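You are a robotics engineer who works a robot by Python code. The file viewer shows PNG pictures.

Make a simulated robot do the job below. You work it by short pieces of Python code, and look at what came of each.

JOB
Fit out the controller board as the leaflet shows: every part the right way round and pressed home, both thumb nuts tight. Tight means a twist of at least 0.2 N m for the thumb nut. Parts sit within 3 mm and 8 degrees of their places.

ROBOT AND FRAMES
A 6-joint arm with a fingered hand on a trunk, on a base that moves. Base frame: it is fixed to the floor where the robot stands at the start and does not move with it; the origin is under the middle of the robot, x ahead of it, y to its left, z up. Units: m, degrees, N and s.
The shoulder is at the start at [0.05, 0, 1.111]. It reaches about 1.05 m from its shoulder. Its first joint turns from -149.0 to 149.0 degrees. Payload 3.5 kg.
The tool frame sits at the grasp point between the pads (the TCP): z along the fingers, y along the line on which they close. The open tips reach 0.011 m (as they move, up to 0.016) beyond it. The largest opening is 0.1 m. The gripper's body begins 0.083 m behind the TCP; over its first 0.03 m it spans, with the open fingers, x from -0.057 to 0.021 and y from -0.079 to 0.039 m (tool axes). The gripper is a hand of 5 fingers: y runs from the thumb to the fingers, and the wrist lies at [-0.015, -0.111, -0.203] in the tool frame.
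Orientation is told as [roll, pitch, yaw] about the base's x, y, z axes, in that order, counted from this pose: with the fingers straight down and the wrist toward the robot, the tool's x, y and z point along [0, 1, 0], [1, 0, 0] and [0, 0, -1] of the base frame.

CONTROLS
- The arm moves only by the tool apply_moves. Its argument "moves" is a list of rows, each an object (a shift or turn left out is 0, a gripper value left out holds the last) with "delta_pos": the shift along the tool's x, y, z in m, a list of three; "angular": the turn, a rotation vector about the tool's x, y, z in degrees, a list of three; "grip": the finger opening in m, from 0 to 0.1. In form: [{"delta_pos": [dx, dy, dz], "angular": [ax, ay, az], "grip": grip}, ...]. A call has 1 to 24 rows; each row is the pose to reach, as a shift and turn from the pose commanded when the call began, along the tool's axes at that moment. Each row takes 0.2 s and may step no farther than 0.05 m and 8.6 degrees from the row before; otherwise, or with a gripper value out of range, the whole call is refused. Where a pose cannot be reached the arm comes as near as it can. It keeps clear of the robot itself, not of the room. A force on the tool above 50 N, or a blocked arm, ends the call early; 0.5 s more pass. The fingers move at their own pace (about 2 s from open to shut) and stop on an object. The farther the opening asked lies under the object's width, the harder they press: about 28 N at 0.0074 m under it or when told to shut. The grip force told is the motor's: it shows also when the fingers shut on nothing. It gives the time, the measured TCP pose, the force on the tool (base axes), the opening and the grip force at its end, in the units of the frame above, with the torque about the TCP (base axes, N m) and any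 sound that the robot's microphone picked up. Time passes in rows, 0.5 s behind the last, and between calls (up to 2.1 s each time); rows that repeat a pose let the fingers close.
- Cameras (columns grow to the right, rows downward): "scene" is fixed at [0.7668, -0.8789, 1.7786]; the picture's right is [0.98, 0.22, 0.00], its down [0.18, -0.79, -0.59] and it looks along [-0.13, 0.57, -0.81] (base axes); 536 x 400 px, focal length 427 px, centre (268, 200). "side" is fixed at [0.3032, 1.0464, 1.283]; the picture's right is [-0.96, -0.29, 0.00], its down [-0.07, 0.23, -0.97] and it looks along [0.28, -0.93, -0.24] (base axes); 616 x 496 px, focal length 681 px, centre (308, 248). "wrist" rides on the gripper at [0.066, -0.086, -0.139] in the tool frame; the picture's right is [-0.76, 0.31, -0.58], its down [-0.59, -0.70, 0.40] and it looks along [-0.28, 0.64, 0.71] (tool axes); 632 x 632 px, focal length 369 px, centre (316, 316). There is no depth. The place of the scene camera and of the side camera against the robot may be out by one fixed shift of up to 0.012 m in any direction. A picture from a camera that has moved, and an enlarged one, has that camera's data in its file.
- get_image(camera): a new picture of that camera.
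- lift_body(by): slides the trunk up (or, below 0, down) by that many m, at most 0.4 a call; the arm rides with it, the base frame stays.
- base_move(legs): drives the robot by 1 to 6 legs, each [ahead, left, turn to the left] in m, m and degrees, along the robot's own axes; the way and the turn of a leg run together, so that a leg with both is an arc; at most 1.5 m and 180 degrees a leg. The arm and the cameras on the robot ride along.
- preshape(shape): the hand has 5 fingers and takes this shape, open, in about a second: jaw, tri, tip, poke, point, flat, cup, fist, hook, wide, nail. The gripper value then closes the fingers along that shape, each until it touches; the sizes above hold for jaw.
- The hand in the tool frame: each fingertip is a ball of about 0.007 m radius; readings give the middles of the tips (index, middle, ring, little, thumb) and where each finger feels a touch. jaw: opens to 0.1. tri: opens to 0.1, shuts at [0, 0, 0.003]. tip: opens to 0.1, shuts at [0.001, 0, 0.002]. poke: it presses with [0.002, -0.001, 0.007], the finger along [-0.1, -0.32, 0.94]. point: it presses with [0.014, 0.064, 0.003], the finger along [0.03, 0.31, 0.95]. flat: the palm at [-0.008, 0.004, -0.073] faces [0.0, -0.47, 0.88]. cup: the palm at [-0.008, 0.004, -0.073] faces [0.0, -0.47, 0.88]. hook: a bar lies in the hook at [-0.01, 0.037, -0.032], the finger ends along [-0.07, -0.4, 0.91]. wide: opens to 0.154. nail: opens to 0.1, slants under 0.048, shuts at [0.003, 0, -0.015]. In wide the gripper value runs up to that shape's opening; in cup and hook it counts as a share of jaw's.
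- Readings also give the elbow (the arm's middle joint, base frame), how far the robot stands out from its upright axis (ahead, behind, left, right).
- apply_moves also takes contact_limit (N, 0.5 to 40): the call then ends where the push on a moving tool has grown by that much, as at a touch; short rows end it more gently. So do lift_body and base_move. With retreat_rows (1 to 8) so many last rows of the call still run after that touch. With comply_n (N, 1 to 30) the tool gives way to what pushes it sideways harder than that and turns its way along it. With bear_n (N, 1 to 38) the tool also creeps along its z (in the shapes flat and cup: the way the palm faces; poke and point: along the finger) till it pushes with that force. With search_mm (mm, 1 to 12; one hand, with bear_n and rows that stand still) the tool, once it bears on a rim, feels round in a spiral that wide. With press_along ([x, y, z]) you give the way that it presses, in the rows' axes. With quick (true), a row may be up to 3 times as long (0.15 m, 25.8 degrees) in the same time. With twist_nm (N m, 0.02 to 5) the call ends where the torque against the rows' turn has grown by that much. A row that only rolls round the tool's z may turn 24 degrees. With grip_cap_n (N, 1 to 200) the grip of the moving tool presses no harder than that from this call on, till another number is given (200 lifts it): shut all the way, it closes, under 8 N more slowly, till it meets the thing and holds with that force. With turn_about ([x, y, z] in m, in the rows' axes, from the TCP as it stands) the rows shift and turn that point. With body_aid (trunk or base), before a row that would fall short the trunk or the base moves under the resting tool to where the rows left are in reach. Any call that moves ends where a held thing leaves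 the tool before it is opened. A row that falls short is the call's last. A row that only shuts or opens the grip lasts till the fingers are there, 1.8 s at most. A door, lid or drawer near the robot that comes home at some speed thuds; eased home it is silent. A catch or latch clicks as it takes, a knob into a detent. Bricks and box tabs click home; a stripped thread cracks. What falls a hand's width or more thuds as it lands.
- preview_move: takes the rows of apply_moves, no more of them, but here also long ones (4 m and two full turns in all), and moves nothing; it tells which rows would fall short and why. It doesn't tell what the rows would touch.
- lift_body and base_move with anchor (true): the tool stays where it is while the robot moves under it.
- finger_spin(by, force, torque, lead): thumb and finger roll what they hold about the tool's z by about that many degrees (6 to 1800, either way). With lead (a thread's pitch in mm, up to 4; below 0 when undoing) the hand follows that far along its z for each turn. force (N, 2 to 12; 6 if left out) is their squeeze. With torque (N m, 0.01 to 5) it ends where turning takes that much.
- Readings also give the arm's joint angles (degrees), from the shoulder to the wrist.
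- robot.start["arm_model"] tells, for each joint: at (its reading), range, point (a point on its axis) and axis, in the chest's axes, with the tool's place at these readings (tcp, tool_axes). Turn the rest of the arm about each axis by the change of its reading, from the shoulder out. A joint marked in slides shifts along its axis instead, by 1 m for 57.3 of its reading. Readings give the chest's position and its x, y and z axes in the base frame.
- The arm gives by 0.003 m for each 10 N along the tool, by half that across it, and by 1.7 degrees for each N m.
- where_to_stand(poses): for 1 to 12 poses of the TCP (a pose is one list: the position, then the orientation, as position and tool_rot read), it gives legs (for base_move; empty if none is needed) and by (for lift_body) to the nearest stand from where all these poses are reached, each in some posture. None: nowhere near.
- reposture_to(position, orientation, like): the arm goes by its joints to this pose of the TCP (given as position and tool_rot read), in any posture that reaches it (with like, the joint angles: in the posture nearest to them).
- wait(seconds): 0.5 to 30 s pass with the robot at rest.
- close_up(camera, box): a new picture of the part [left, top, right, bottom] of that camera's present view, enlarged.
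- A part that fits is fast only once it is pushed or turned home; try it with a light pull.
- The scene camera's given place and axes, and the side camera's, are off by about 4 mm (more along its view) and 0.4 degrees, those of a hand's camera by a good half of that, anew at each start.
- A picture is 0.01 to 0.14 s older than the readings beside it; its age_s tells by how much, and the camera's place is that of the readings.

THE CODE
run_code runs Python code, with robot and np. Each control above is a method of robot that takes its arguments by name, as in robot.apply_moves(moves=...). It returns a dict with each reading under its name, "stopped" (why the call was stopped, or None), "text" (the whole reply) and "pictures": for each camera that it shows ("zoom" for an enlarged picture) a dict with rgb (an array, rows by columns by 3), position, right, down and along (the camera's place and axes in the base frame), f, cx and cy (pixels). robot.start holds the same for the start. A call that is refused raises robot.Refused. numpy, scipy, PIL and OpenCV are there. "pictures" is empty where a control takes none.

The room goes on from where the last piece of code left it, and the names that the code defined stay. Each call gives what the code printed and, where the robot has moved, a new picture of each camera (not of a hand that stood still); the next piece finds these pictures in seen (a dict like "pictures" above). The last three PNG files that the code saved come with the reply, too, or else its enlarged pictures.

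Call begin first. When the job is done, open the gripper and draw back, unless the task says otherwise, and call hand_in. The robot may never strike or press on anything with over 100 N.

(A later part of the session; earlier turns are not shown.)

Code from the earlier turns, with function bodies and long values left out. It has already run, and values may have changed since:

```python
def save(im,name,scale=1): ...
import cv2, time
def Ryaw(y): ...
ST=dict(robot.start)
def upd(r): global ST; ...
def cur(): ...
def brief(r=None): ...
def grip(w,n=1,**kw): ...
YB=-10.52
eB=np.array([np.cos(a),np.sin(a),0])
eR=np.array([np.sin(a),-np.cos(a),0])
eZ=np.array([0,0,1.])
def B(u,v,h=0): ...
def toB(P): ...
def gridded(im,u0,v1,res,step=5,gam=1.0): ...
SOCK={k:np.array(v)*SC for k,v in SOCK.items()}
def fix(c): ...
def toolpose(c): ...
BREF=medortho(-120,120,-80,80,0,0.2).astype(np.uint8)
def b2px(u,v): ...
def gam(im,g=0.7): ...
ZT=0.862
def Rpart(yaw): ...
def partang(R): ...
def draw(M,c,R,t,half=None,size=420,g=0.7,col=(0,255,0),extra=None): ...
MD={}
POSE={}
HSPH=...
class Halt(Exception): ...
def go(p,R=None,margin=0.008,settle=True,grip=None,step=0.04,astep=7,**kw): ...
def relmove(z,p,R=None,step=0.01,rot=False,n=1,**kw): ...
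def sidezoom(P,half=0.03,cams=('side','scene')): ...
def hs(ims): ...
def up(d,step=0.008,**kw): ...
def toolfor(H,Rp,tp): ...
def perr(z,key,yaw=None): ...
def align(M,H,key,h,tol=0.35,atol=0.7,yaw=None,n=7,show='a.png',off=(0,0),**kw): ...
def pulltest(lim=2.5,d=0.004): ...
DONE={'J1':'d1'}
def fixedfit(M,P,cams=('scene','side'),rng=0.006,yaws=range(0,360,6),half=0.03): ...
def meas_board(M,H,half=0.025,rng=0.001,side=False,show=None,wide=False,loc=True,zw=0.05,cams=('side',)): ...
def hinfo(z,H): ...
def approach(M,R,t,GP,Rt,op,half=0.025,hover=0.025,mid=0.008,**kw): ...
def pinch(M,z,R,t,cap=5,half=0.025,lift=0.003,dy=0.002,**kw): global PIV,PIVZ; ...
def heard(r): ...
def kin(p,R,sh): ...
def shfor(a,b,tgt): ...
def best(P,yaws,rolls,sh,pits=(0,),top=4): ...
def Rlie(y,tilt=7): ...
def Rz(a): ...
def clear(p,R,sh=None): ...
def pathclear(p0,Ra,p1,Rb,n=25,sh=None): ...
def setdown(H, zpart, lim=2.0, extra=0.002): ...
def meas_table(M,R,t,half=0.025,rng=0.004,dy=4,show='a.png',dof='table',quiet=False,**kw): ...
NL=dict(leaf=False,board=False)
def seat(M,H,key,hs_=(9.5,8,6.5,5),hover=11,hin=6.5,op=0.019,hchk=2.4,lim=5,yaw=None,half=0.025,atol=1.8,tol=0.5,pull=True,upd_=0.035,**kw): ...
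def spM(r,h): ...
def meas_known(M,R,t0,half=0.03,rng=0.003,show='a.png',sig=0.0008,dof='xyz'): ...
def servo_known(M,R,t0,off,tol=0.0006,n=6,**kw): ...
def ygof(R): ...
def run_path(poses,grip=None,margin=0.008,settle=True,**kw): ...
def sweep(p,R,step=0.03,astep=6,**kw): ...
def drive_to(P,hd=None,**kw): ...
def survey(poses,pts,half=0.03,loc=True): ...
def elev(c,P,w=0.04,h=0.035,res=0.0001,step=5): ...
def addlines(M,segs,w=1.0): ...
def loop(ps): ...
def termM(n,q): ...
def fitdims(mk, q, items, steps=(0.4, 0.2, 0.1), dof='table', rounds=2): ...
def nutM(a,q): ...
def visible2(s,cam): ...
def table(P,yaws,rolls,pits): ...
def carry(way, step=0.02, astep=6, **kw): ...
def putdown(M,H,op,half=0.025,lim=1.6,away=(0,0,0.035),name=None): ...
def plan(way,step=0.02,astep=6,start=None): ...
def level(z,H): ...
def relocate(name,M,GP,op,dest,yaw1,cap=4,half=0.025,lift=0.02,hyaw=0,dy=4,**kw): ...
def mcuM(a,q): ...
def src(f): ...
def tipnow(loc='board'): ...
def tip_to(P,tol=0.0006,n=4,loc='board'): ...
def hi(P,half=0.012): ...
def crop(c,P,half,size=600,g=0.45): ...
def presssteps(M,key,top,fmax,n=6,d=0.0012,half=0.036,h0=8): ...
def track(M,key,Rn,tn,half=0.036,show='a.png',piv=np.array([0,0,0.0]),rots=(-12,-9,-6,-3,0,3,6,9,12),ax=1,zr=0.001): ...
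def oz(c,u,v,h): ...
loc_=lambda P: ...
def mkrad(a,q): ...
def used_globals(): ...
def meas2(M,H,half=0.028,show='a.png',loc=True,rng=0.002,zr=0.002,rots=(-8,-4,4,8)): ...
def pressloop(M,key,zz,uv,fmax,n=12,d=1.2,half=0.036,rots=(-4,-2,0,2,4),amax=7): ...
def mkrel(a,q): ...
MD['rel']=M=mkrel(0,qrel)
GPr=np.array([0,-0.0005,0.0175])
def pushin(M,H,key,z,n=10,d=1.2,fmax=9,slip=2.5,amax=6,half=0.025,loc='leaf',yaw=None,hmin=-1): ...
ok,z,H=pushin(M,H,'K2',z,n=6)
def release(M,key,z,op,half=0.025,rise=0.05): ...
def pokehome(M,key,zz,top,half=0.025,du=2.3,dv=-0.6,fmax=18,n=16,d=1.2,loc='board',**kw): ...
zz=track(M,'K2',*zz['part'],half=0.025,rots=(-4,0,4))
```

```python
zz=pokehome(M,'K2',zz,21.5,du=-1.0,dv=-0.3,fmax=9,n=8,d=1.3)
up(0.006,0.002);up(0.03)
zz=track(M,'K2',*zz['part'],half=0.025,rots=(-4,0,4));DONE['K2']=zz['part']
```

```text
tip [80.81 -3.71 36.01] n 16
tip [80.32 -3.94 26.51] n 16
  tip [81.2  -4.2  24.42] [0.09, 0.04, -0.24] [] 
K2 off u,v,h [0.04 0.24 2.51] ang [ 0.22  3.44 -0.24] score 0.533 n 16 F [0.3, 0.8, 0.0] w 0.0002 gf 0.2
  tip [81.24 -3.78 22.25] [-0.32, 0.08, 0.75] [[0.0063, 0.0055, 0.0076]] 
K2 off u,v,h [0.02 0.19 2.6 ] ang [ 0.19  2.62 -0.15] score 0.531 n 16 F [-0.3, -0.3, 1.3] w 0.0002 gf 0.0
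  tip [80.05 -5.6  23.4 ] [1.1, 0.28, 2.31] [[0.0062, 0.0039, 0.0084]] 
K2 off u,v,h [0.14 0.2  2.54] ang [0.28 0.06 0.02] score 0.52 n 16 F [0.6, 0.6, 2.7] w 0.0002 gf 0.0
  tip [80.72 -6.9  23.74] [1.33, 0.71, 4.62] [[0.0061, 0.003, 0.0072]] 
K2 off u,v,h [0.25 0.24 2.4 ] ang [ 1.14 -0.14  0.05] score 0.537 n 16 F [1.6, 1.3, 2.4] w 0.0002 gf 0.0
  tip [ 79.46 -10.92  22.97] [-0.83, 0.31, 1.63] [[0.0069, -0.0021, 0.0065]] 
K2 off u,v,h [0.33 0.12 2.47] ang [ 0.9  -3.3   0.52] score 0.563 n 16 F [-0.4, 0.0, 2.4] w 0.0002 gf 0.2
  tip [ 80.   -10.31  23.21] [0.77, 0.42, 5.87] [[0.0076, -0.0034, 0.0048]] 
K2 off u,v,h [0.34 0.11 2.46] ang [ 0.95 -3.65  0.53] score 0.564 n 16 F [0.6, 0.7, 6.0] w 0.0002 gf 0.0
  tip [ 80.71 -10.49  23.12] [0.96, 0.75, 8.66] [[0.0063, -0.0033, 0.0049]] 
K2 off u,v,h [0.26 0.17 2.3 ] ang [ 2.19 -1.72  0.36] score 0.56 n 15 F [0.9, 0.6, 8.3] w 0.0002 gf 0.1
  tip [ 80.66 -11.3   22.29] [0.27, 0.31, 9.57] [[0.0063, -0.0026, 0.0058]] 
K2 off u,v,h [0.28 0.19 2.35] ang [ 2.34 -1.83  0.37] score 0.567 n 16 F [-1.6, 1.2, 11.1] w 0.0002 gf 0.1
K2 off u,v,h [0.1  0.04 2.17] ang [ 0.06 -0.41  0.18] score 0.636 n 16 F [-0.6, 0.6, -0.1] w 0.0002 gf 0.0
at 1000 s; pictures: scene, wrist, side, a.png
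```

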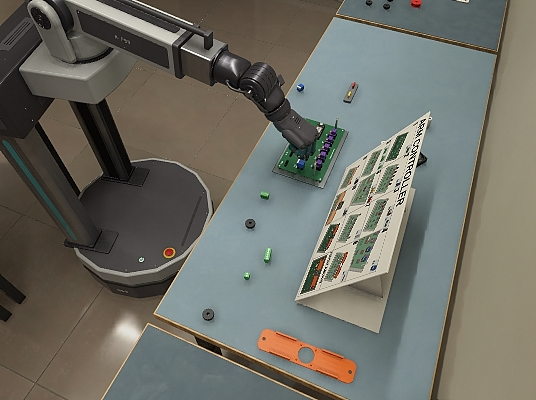

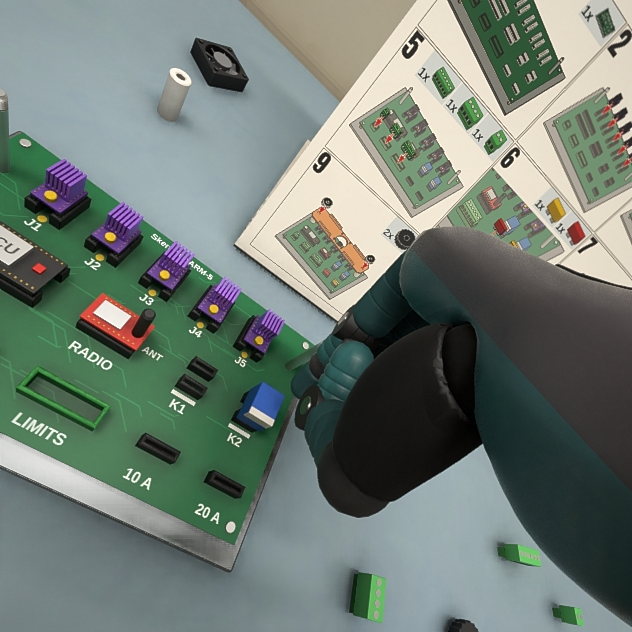

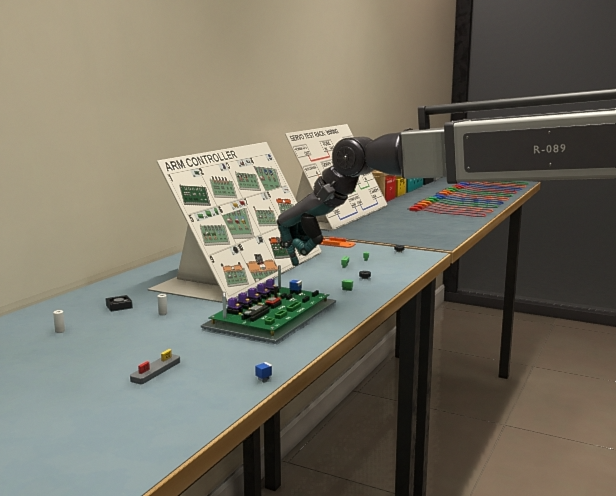

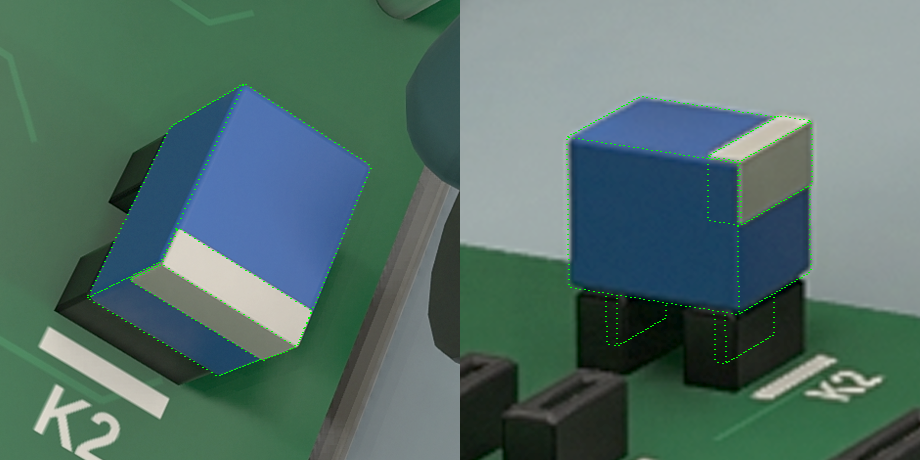

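```python
up(0.02)
upd(robot.preshape(shape='tip'));grip(0.032,3)
R,t,im=fixedfit(M,np.array([0.63,0.224,ZT]),rng=0.01);save(im,'b.png');yaw=partang(R)[2]
sweep([0.68,0.05,0.975],Ryaw(10));sweep(t+[0,0,0.075],Ryaw(yaw))
z,R,t=meas_table(M,R,t,half=0.03,dy=6,rng=0.006,**NL);yaw=partang(R)[2]
z,R,t=approach(M,R,t,GPr,Ryaw(yaw),0.032,half=0.025,quiet=True,**NL)
print(t,partang(R),z['score'],ST['fingertips'],ST.get('touch'));brief()
save(draw(M,z,R,t,size=500,half=25),'a.png')
```

```text
[0.6306 0.2118 0.862 ] [-0.2277 -0.2597  0.    ] 58.1 [(0.446, 60), (0.431, 324), (0.426, 66), (0.425, 330)]
table fit [0.6293 0.2113 0.862 ] yaw 57.44 score 0.648 n 0 corr [0. 0. 0.]
servo rest [ 0.97 -0.71 -0.06]
servo rest [-0.48 -0.04 -0.24]
[0.6307 0.2117 0.862 ] [ 0.      0.     57.4236] 0.6160512465489643 [[0.0006, 0.023, 0.0038], [-0.0093, -0.0123, -0.0314], [-0.0231, -0.0172, -0.0405], [-0.0324, -0.0155, -0.0497], [0.0, -0.0236, 0.0032]] None
t 1014.1 p [0.63, 0.2121, 0.8789] rot [0.4, -0.3, 57.6] F [0.6, 0.3, 0.3] T [-0.03, 0.01, -0.03] w 0.0319 gf 0.0 stop None
at 1014 s; pictures: scene, wrist, side, b.png, a.png
```

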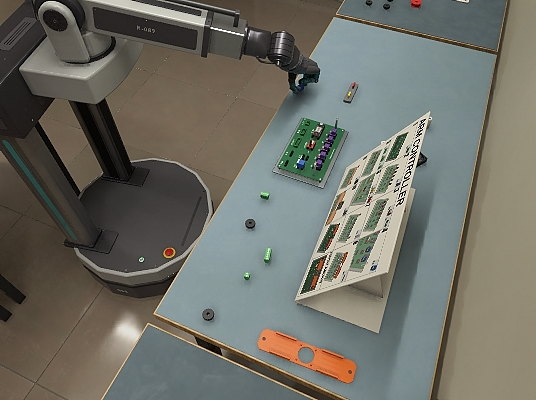

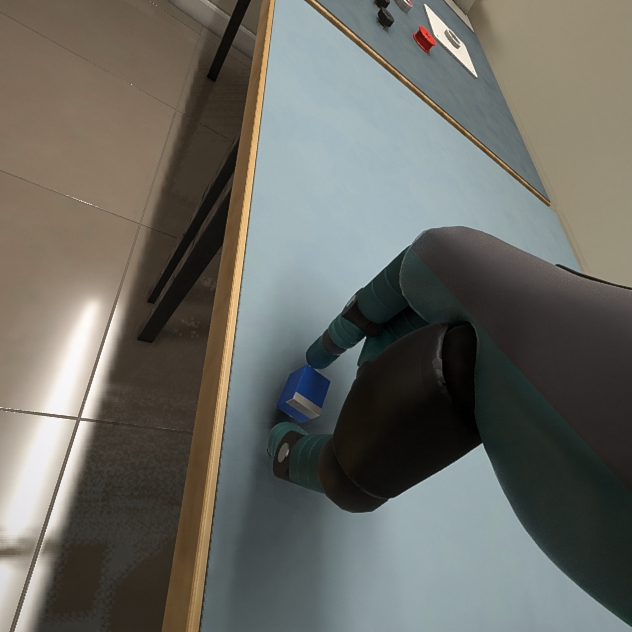

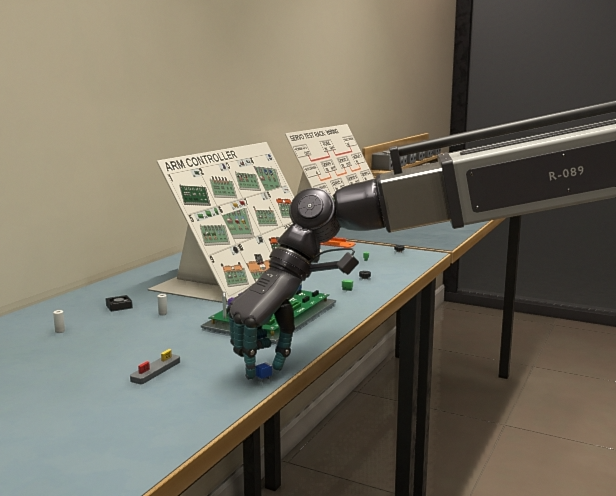

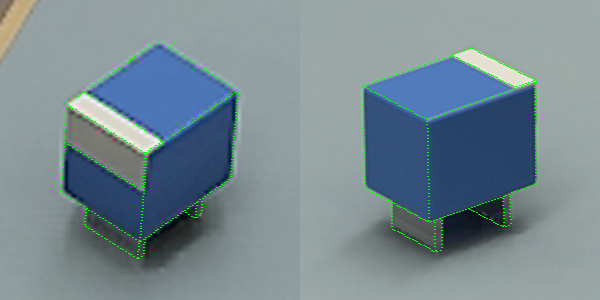

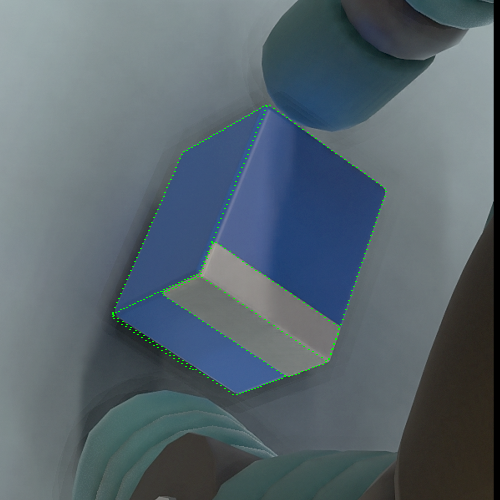

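```python
z,H=pinch(M,z,R,t,cap=5,half=0.025,dy=0.001,lift=0.005)
upd(robot.wait(seconds=2))
z,H=meas_board(M,H,half=0.025,loc=False);hinfo(z,H)
assert z['score']>0.5 and abs(partang(z['part'][0])[:2]).max()<6
up(0.042,0.012)
p,Rt=toolfor(H,Rpart(YB),B(-100,-40,27));sweep(p,Rt,step=0.025,astep=6)
p,Rt=toolfor(H,Rpart(YB),B(46,-40,27));go(p,Rt,step=0.025)
p,Rt=toolfor(H,Rpart(YB),B(*SOCK['K1'],18));print(clear(p,Rt));go(p,Rt,step=0.012,contact_limit=3,margin=0.004)
z,H=meas2(M,H,half=0.025,loc='leaf',show='b.png');hinfo(z,H);perr(z,'K1')
z,H=align(M,H,'K1',11,atol=1.2,n=5,tol=0.45,half=0.025,side=True,loc='leaf',zw=0.005)
```

```text
hold [-0.85  0.04 17.31] ang [ 0.16 -0.98 58.76] score 0.635 w 0.0161 gf 4.7 touch [[0.0008, 0.0091, 0.0028], [-0.0004, -0.0102, 0.0027]]
hold [-0.85  0.03 17.31] ang [ 0.16 -0.94 58.77] score 0.642 w 0.0161 gf 5.5 touch [[0.001, 0.0095, 0.0028], [0.0002, -0.01, 0.0028]]
{'leaf': 0.1015, 'il': 22, 'wall': 0.4058, 'iw': 15, 'table': 0.0608, 'post': (0.0269, 'S2', 16)}
hold [-0.69 -0.44 16.72] ang [ -0.52   0.4  -10.49] score 0.581 w 0.0163 gf 4.5 touch [[0.0016, 0.009, 0.0031], [0.0012, -0.0091, 0.0025]]
K1 off u,v,h [-0.74 -0.49 21.22] ang [-0.4  -0.52  0.03] score 0.581 n 23 F [0.2, 0.1, 1.0] w 0.0163 gf 4.5
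K1 off u,v,h [-0.75 -0.47 21.2 ] ang [-0.34 -0.44 -0.11] score 0.582 n 23 F [0.2, 0.1, 1.0] w 0.0163 gf 4.5
K1 off u,v,h [ 0.61 -0.22 10.79] ang [-0.53 -0.36 -0.03] score 0.586 n 22 F [-0.5, 0.3, -0.2] w 0.0163 gf 5.6
K1 off u,v,h [-0.62 -0.19 10.  ] ang [-0.44 -0.42 -0.09] score 0.599 n 22 F [0.2, 0.6, 0.6] w 0.0163 gf 5.1
K1 off u,v,h [-0.07  0.1  10.94] ang [-0.33 -0.31 -0.15] score 0.587 n 22 F [0.2, 0.2, 0.5] w 0.0163 gf 5.4
at 1029 s; pictures: scene, wrist, side, b.png, a.png
```

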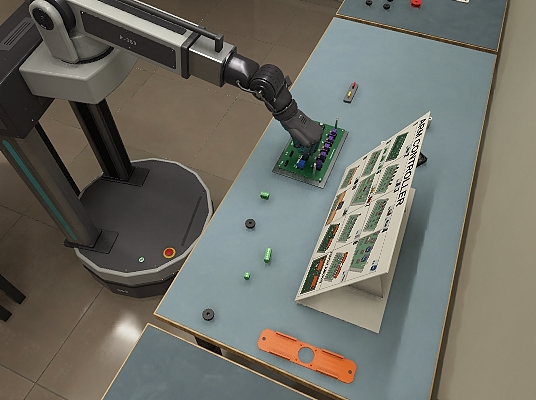

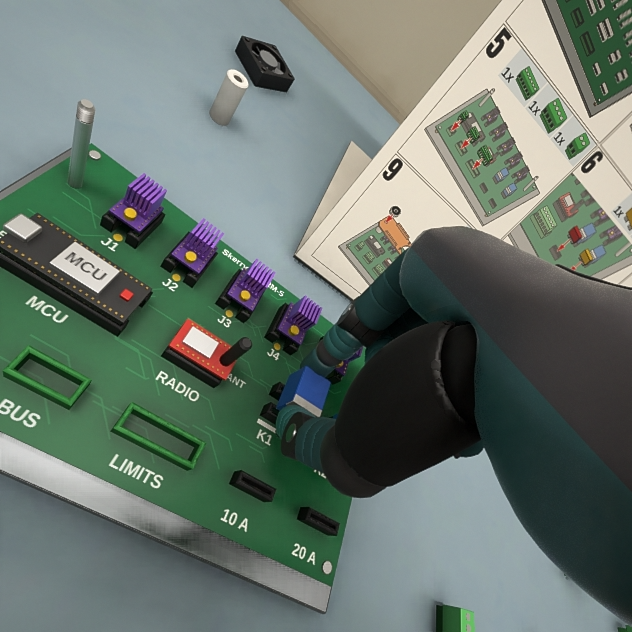

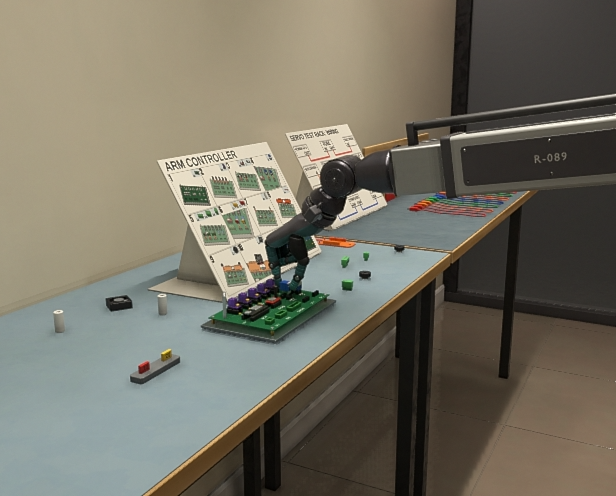

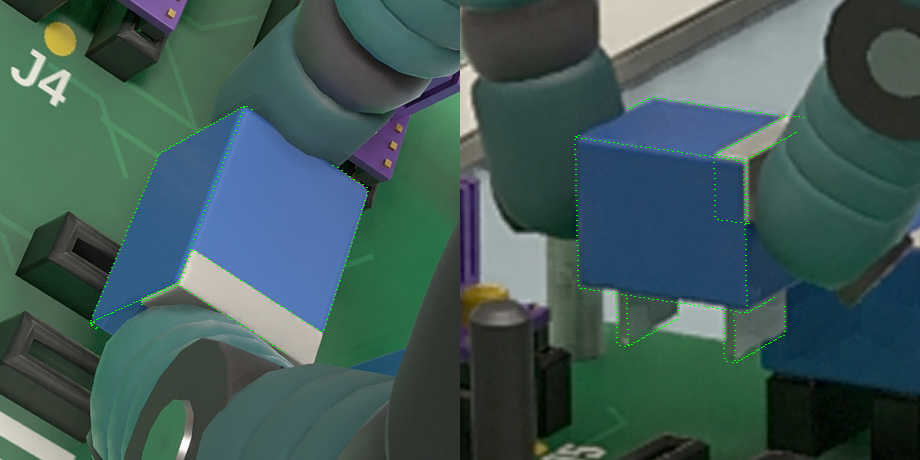

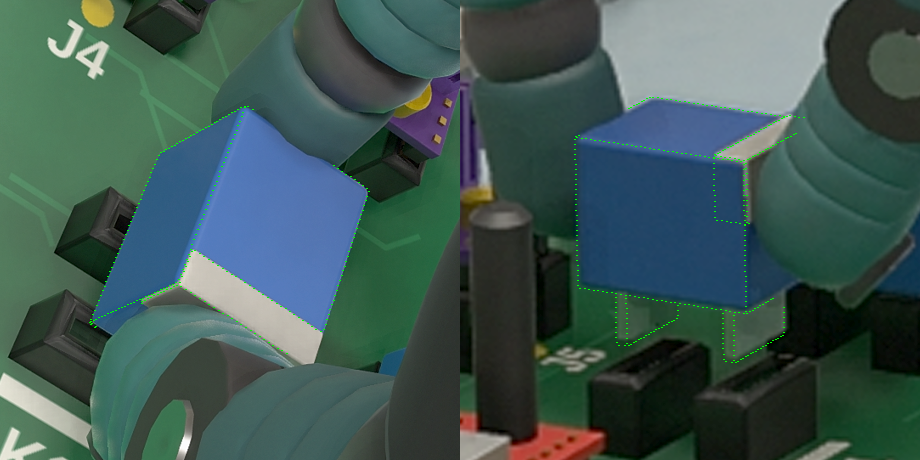

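```python
ok,z,H=pushin(M,H,'K1',z,n=6,hmin=7.6,fmax=3.2)
b,an=perr(z,'K1')
if not ok and b[2]<8.3 and abs(b[:2]).max()<0.6:
    grip(0.0,2,grip_cap_n=13)
    z,H=meas_board(M,H,half=0.025,side=True,loc='leaf',zw=0.003,wide=True);hinfo(z,H);perr(z,'K1')
    ok,z,H=pushin(M,H,'K1',z,n=10,fmax=14,slip=2.5,amax=7)
print(ok)
```

```text
K1 off u,v,h [-0.07  0.1  10.94] ang [-0.33 -0.31 -0.15] score 0.587 n 22 F [0.2, 0.2, 0.5] w 0.0163 gf 5.4
   meanF [0.0, 0.33, -0.28] hold [-0.69 -0.47 16.81] 
K1 off u,v,h [-0.16 -0.37 10.11] ang [-0.58 -0.37 -0.1 ] score 0.595 n 22 F [0.0, 0.8, 0.7] w 0.0163 gf 5.2
   meanF [-0.53, 0.43, 1.0] hold [-0.52 -0.89 16.68] 
K1 off u,v,h [0.05 0.03 9.11] ang [-1.05  0.08  0.03] score 0.593 n 22 F [-1.5, 0.0, 0.5] w 0.0164 gf 4.8
   meanF [-0.67, 0.56, 1.49] hold [-0.43 -1.12 16.51] 
K1 off u,v,h [0.19 0.07 8.07] ang [-1.36  0.43  0.07] score 0.606 n 22 F [-0.9, 0.6, 1.3] w 0.0164 gf 4.8
   meanF [-0.8, 0.32, 2.42] hold [-1.06 -1.03 16.21] 
K1 off u,v,h [0.16 0.01 7.54] ang [-1.24 -1.86  0.01] score 0.593 n 21 F [-1.3, 0.3, 2.9] w 0.0164 gf 4.9
K1 off u,v,h [0.16 0.01 7.54] ang [-1.24 -1.86  0.01] score 0.593 n 21 F [-1.3, 0.3, 2.9] w 0.0164 gf 4.9
hold [-0.99 -0.93 16.05] ang [ -2.3    1.59 -10.88] score 0.606 w 0.0155 gf 12.9 touch [[0.0012, 0.0092, 0.0025], [-0.0003, -0.0099, 0.0024]]
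K1 off u,v,h [0.13 0.02 7.53] ang [-1.6  -2.29 -0.33] score 0.606 n 21 F [-1.2, 0.4, 2.9] w 0.0155 gf 12.9
K1 off u,v,h [0.13 0.02 7.53] ang [-1.6  -2.29 -0.33] score 0.606 n 21 F [-1.2, 0.4, 2.9] w 0.0155 gf 12.9
   meanF [0.12, 0.51, 3.73] hold [-0.54 -0.63 15.94] 
K1 off u,v,h [0.17 0.04 7.25] ang [-1.07 -0.81 -0.35] score 0.61 n 22 F [0.4, 0.1, 2.7] w 0.0155 gf 12.7
   meanF [-0.51, -0.12, 5.59] hold [-1.14 -0.61 15.66] 
K1 off u,v,h [0.16 0.04 6.84] ang [-1.25 -3.1  -0.65] score 0.6 n 21 F [0.6, 0.0, 6.4] w 0.0155 gf 13.0
   meanF [-0.99, 0.06, 7.38] hold [-1.02 -0.8  15.51] 
K1 off u,v,h [ 0.18 -0.03  5.93] ang [-1.7  -2.82 -0.69] score 0.601 n 21 F [-1.7, 0.9, 7.2] w 0.0155 gf 13.0
   meanF [-0.76, 0.51, 8.3] hold [-0.92 -0.74 15.36] 
K1 off u,v,h [0.17 0.04 5.5 ] ang [-1.45 -2.57 -0.79] score 0.602 n 21 F [-1.2, 1.0, 8.0] w 0.0156 gf 12.5
   meanF [-2.57, 0.69, 8.7] hold [-2.   -1.3  15.12] 
K1 off u,v,h [ 0.29 -0.28  5.3 ] ang [-2.8  -6.66 -0.62] score 0.595 n 21 F [-2.6, 1.8, 7.0] w 0.0155 gf 12.9
   meanF [-2.01, 0.51, 8.27] hold [-1.49 -1.15 15.3 ] heard: snap
K1 off u,v,h [ 0.22 -0.25  3.22] ang [-2.47 -4.66 -0.95] score 0.604 n 20 F [-2.2, 0.3, 7.7] w 0.0155 gf 12.7
True
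at 1038 s; pictures: scene, wrist, side, a.png
```

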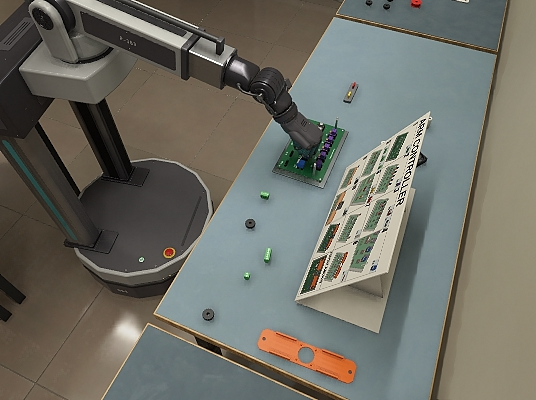

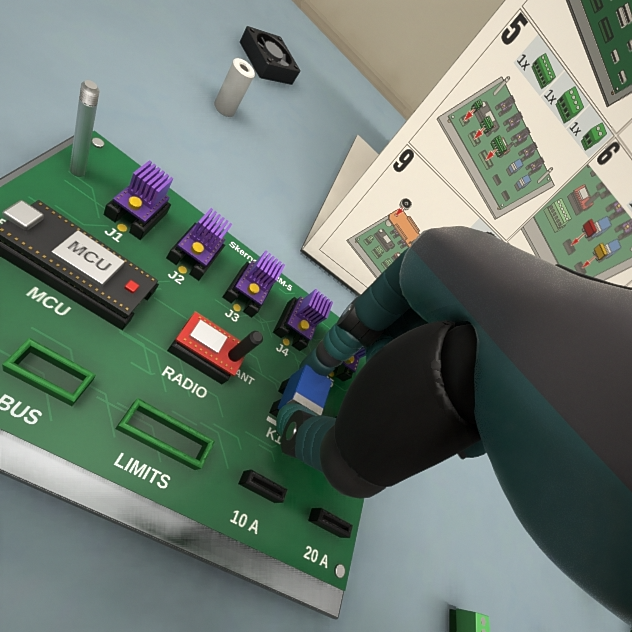

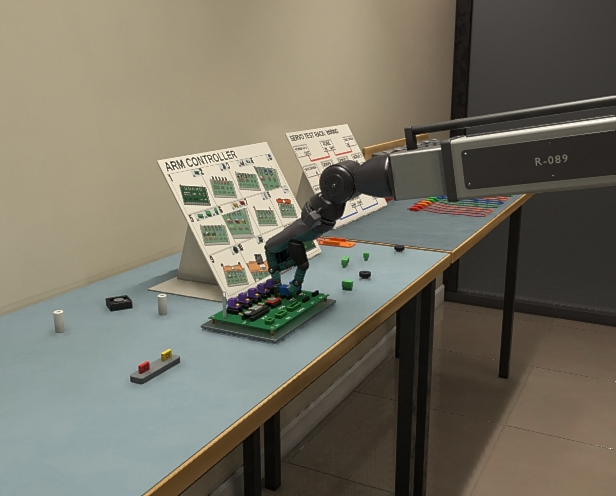

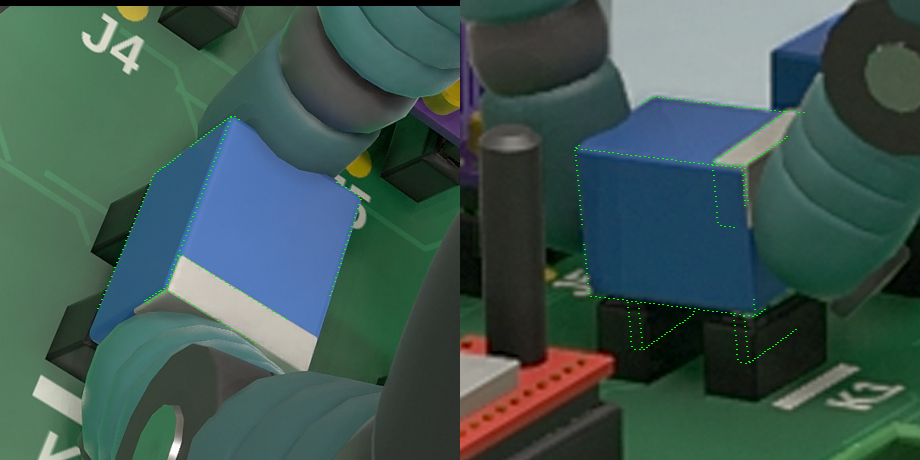

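```python
def pushin(M,H,key,z,n=10,d=1.2,fmax=9,slip=2.5,amax=6,half=0.025,loc='leaf',yaw=None,hmin=-1,cap_h=8.6,stop_on_snap=True):
    z0=H[1][2];b,an=perr(z,key,yaw);snap=False
    for i in range(n):
        p,Rt=toolpose(z);Rn,tn=z['part']
        if b[2]>cap_h: e=-0.8*b[:2]
        else: e=-0.6*(toB(tn+Rn@PIV)[:2]-SOCK[key]-PIV[:2]*1000)
        r=relmove(z,p+(eR*e[0]+eB*e[1]-eZ*d)/1000,contact_limit=6,step=0.0015,n=2)
        z,H=meas_board(M,H,half=half,side=True,loc=loc,zw=0.003,rng=0.001,wide=True,show='a.png')
        globals()['PIVZ']=(H[1]+H[0]@PIV)[2]
        print('   meanF',r.get('mean force'),'hold',(H[1]*1000).round(2),heard(r));b,an=perr(z,key,yaw)
        if heard(r):
            snap=True
            if stop_on_snap: break
        if r['stopped'] or r['mean force'][2]>fmax or (z0-H[1][2])*1000>slip or abs(an).max()>amax or b[2]<hmin or abs(b[:2]).max()>1.3: break
    return snap,z,H
ok,z,H=pushin(M,H,'K1',z,n=3,d=0.7,fmax=12,amax=7,hmin=2.35)
F=ST['mean force'];r=up(F[2]*0.0003,0.001);print(r['wrist_force'])
pulltest(lim=2.5,d=0.003)
z,H=meas_board(M,H,half=0.025,side=True,loc='leaf',zw=0.003,wide=True);perr(z,'K1')
zz=release(M,'K1',z,0.028);DONE['K1']=zz['part']
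```

```text
K1 off u,v,h [ 0.22 -0.25  3.22] ang [-2.47 -4.66 -0.95] score 0.604 n 20 F [-2.2, 0.3, 7.7] w 0.0155 gf 12.7
   meanF [-1.13, -2.2, 7.2] hold [-0.24 -1.77 15.53] 
K1 off u,v,h [ 0.31 -0.46  2.79] ang [-2.   -5.9   2.42] score 0.61 n 20 F [-0.4, -2.9, 7.2] w 0.0117 gf 12.7
   meanF [-0.73, -2.24, 9.11] hold [-0.03 -1.44 15.51] 
K1 off u,v,h [ 0.29 -0.18  2.59] ang [-1.04 -5.27  2.99] score 0.61 n 20 F [0.4, -1.8, 8.8] w 0.0113 gf 13.1
   meanF [0.29, -0.17, 9.94] hold [-0.33 -1.71 15.42] 
K1 off u,v,h [ 0.09 -0.19  1.92] ang [-0.61 -0.45  0.54] score 0.6 n 19 F [1.8, 0.5, 9.4] w 0.0116 gf 12.8
[-0.4, -0.6, 4.9]
pull [0.6993, -0.0864, 0.9006] [0.6, 1.2, -1.2] stopped in row 5: the force on the tool changed by as much as was asked; the commanded pose now lies on the row's line, as far along as the tool got []
K1 off u,v,h [ 0.16 -0.21  2.26] ang [-0.21 -1.3  -0.08] score 0.574 n 20 F [0.6, 1.2, -1.2] w 0.0109 gf 13.0
open 0.0254 None 
K1 off u,v,h [-0.04  0.06  2.08] ang [ 0.28 -0.06 -0.25] score 0.626 n 15 F [-0.5, 0.1, 0.2] w 0.0254 gf 0.1
at 1048 s; pictures: scene, wrist, side, a.png
```

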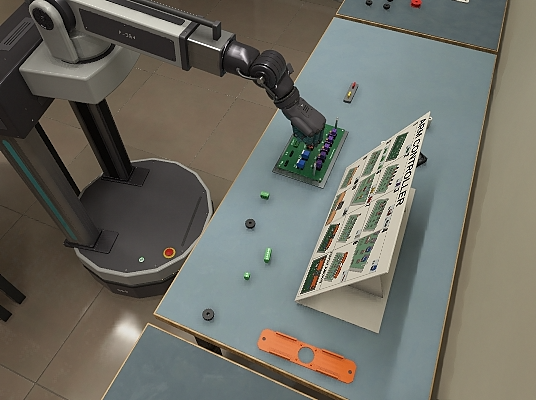

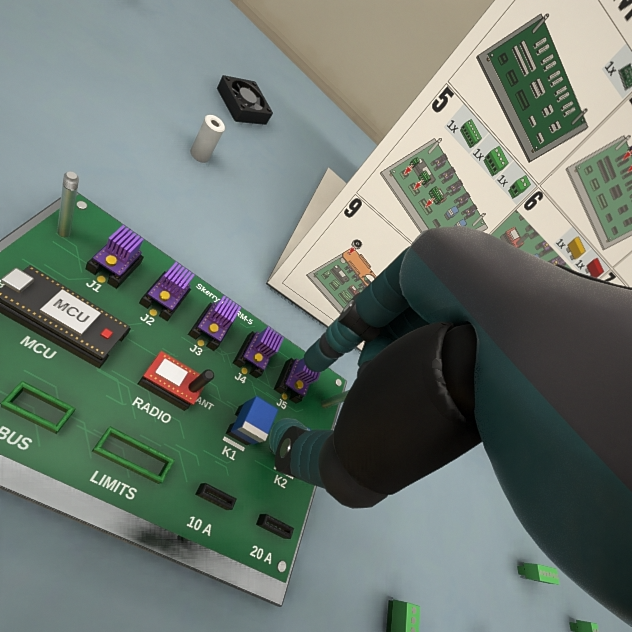

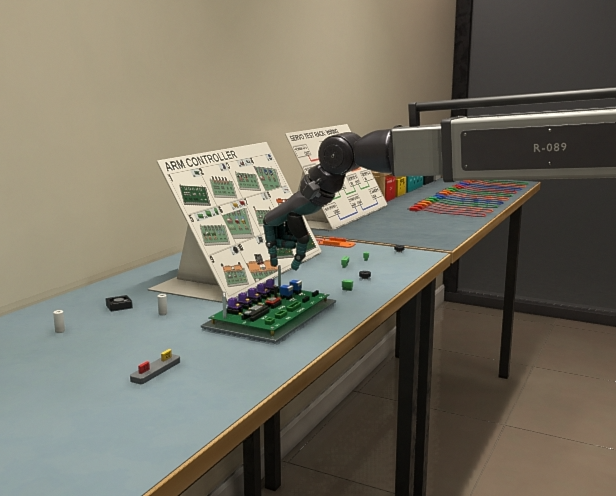

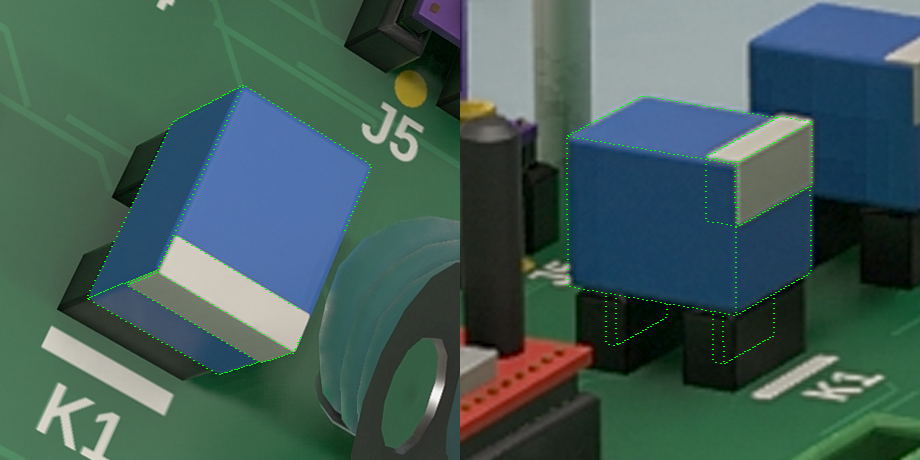

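```python
for k in ('t2','t4','t6'): print(k,MD[k].boxes.round(1).tolist(),MD[k].rings[:2])
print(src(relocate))
x0,y0=b2px(-95,-32);x1,y1=b2px(25,-58)
save(gridded(cv2.resize(BREF[int(y0):int(y1),int(x0):int(x1)],None,fx=2.5,fy=2.5,interpolation=cv2.INTER_CUBIC),-95,-32,0.08,5,0.7),'c.png')
up(0.015)
drive_to((-0.015,0.0))
M=MD['t4'];R,t=POSE['t4'];yaw=partang(R)[2]
sweep([0.66,-0.17,0.975],Ryaw(20));
c=fix(robot.get_image(camera='wrist')['pictures']['wrist'])
sweep(t+[0,0,0.07],Ryaw(yaw))
GPt=np.array([0,-0.0005,0.0158])
z,R,t=meas_table(M,R,t,half=0.03,dy=4,rng=0.004);yaw=partang(R)[2]
z,R,t=approach(M,R,t,GPt,Ryaw(yaw),0.026,half=0.025,quiet=True)
print(t,partang(R),z['score'],ST['fingertips'],ST.get('touch'));brief()
save(draw(M,z,R,t,size=500,half=25),'a.png')
```

```text
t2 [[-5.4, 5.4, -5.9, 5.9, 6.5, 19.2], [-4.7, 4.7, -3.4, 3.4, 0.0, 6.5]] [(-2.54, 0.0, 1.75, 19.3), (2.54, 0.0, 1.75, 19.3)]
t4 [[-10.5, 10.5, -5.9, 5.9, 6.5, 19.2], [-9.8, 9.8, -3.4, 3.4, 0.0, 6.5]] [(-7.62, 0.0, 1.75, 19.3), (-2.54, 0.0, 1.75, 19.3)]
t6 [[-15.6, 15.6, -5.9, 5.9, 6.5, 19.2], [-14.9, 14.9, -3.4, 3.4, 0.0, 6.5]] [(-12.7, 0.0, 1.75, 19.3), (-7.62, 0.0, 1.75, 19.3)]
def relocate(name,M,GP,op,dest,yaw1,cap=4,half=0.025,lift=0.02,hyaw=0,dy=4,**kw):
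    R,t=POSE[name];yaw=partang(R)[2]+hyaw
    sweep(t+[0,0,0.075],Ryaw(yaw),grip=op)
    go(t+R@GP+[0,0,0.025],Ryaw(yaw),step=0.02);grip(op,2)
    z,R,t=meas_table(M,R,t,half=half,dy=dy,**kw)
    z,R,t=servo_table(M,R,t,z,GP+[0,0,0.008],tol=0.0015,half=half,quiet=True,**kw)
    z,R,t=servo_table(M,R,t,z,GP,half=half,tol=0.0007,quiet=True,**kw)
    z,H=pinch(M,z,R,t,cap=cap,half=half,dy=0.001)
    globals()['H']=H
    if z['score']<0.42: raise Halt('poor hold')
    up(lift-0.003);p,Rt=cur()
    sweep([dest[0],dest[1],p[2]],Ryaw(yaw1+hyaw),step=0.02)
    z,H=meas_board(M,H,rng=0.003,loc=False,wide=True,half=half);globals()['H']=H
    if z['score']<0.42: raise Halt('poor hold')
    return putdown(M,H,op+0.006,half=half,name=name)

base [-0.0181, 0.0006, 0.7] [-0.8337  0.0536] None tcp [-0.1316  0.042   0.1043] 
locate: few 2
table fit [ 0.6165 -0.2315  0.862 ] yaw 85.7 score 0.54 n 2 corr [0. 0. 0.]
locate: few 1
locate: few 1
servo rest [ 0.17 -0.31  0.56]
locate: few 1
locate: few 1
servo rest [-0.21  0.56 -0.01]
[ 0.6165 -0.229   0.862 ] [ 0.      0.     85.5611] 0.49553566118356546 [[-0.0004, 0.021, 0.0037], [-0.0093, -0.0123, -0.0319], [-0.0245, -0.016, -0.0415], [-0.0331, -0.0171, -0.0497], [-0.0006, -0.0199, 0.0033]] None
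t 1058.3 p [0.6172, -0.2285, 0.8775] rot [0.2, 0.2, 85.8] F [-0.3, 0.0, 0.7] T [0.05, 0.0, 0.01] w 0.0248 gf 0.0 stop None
at 1058 s; pictures: scene, wrist, side, c.png, a.png
```

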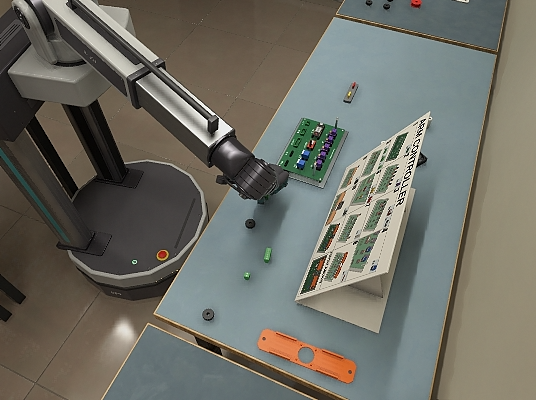

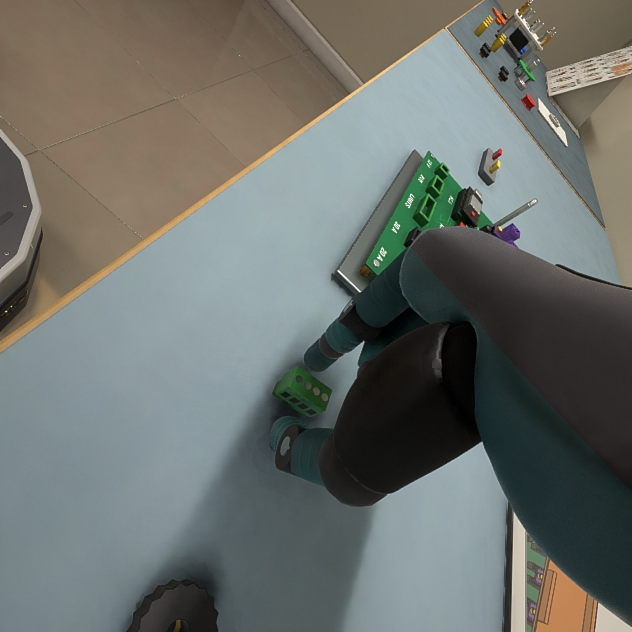

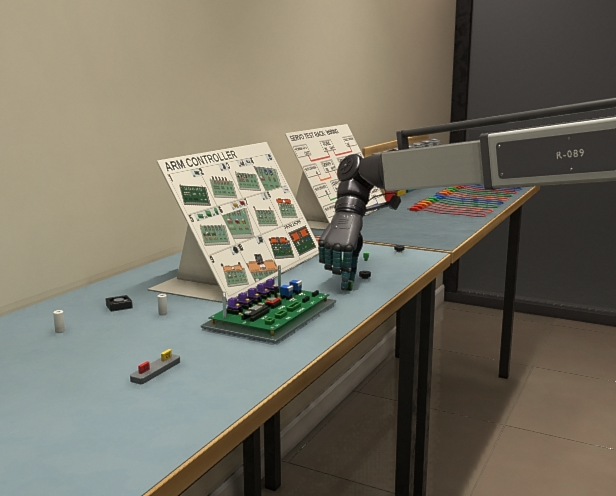

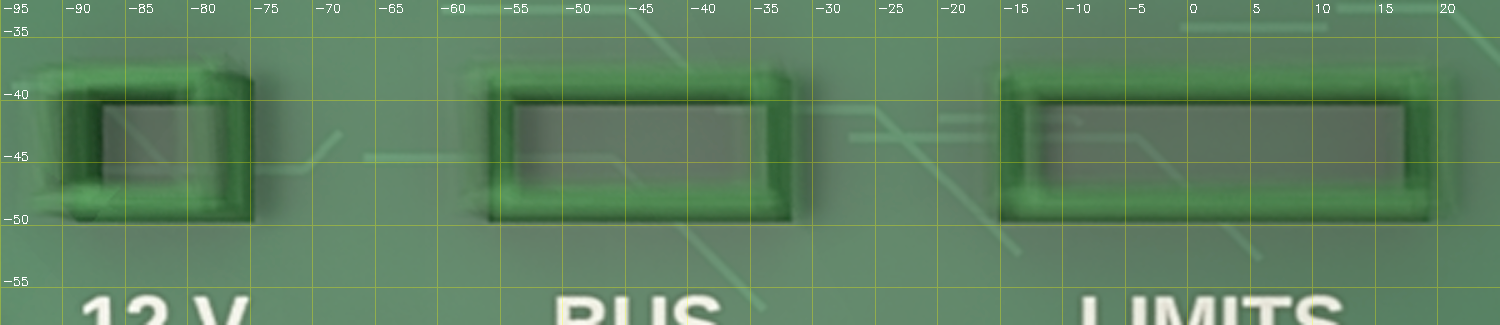

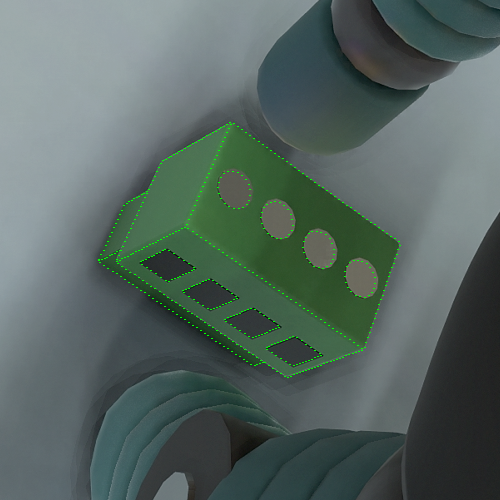

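```python
z,H=pinch(M,z,R,t,cap=4.5,half=0.025,dy=0.001,lift=0.005)
upd(robot.wait(seconds=2))
z,H=meas_board(M,H,half=0.025,loc=False);hinfo(z,H)
assert z['score']>0.42 and abs(partang(z['part'][0])[:2]).max()<9
up(0.042,0.012)
p,Rt=cur();sweep([0.64,-0.19,p[2]],Ryaw(-10),step=0.02,astep=6)
z,H=meas_board(M,H,half=0.025,loc=False,wide=True);hinfo(z,H)
assert z['score']>0.42
p,Rt=toolfor(H,Rpart(YB),B(60,-52,27));go(p,Rt,step=0.025)
p,Rt=toolfor(H,Rpart(YB),B(-44,-48,27));go(p,Rt,step=0.025)
p,Rt=toolfor(H,Rpart(YB),B(*SOCK['T4'],16));print(clear(p,Rt));go(p,Rt,step=0.012,contact_limit=3,margin=0.004)
z,H=meas2(M,H,half=0.025,loc='leaf',show='b.png');hinfo(z,H);perr(z,'T4')
z,H=align(M,H,'T4',10,atol=1.2,n=5,tol=0.45,half=0.025,side=True,loc='leaf',zw=0.005)
```

```text
hold [-0.13  1.75 15.75] ang [ 0.88  1.21 89.1 ] score 0.451 w 0.0074 gf 4.4 touch [[0.0015, 0.0065, 0.0032], [0.001, -0.0044, 0.0035]]
hold [-0.2   1.61 15.69] ang [ 0.98  2.81 89.06] score 0.438 w 0.0083 gf 4.7 touch [[0.0011, 0.0072, 0.0031], [-0.0004, -0.0052, 0.0027]]
hold [ 0.42  1.73 15.74] ang [  0.7    3.13 -10.69] score 0.534 w 0.0092 gf 4.3 touch [[0.0017, 0.0072, 0.003], [0.0007, -0.0036, 0.0033]]
{'leaf': 0.149, 'il': 15, 'wall': 0.4496, 'iw': 15, 'table': 0.0551, 'post': (0.0394, 'ant', 16)}
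hold [ 0.03  0.69 13.8 ] ang [-1.48 -0.19 -5.31] score 0.576 w 0.0098 gf 4.2 touch [[0.0, 0.0081, 0.0031], [-0.0005, -0.0041, 0.0029]]
T4 off u,v,h [ 0.43 -1.47 16.97] ang [ 0.26 -1.48  5.21] score 0.576 n 14 F [-0.4, -0.7, -0.2] w 0.0098 gf 4.2
T4 off u,v,h [ 0.44 -1.48 16.96] ang [ 0.24 -1.45  5.2 ] score 0.577 n 14 F [-0.4, -0.7, -0.2] w 0.0098 gf 4.2
T4 off u,v,h [-1.12  0.58  9.79] ang [ 4.47  0.47 -0.98] score 0.59 n 14 F [0.4, -0.2, -0.1] w 0.0065 gf 4.1
T4 off u,v,h [-0.06 -1.33  9.47] ang [-0.39  0.29 -0.04] score 0.583 n 13 F [0.1, 0.2, -0.2] w 0.0064 gf 4.6
T4 off u,v,h [-0.   -0.16 10.12] ang [-1.86  0.17 -0.69] score 0.576 n 13 F [0.2, -0.4, -0.4] w 0.0076 gf 4.6
T4 off u,v,h [-0.87  0.06 10.28] ang [ 0.15 -0.04 -0.17] score 0.582 n 13 F [0.4, -0.6, -0.2] w 0.0076 gf 4.6
not converged
at 1075 s; pictures: scene, wrist, side, b.png, a.png
```

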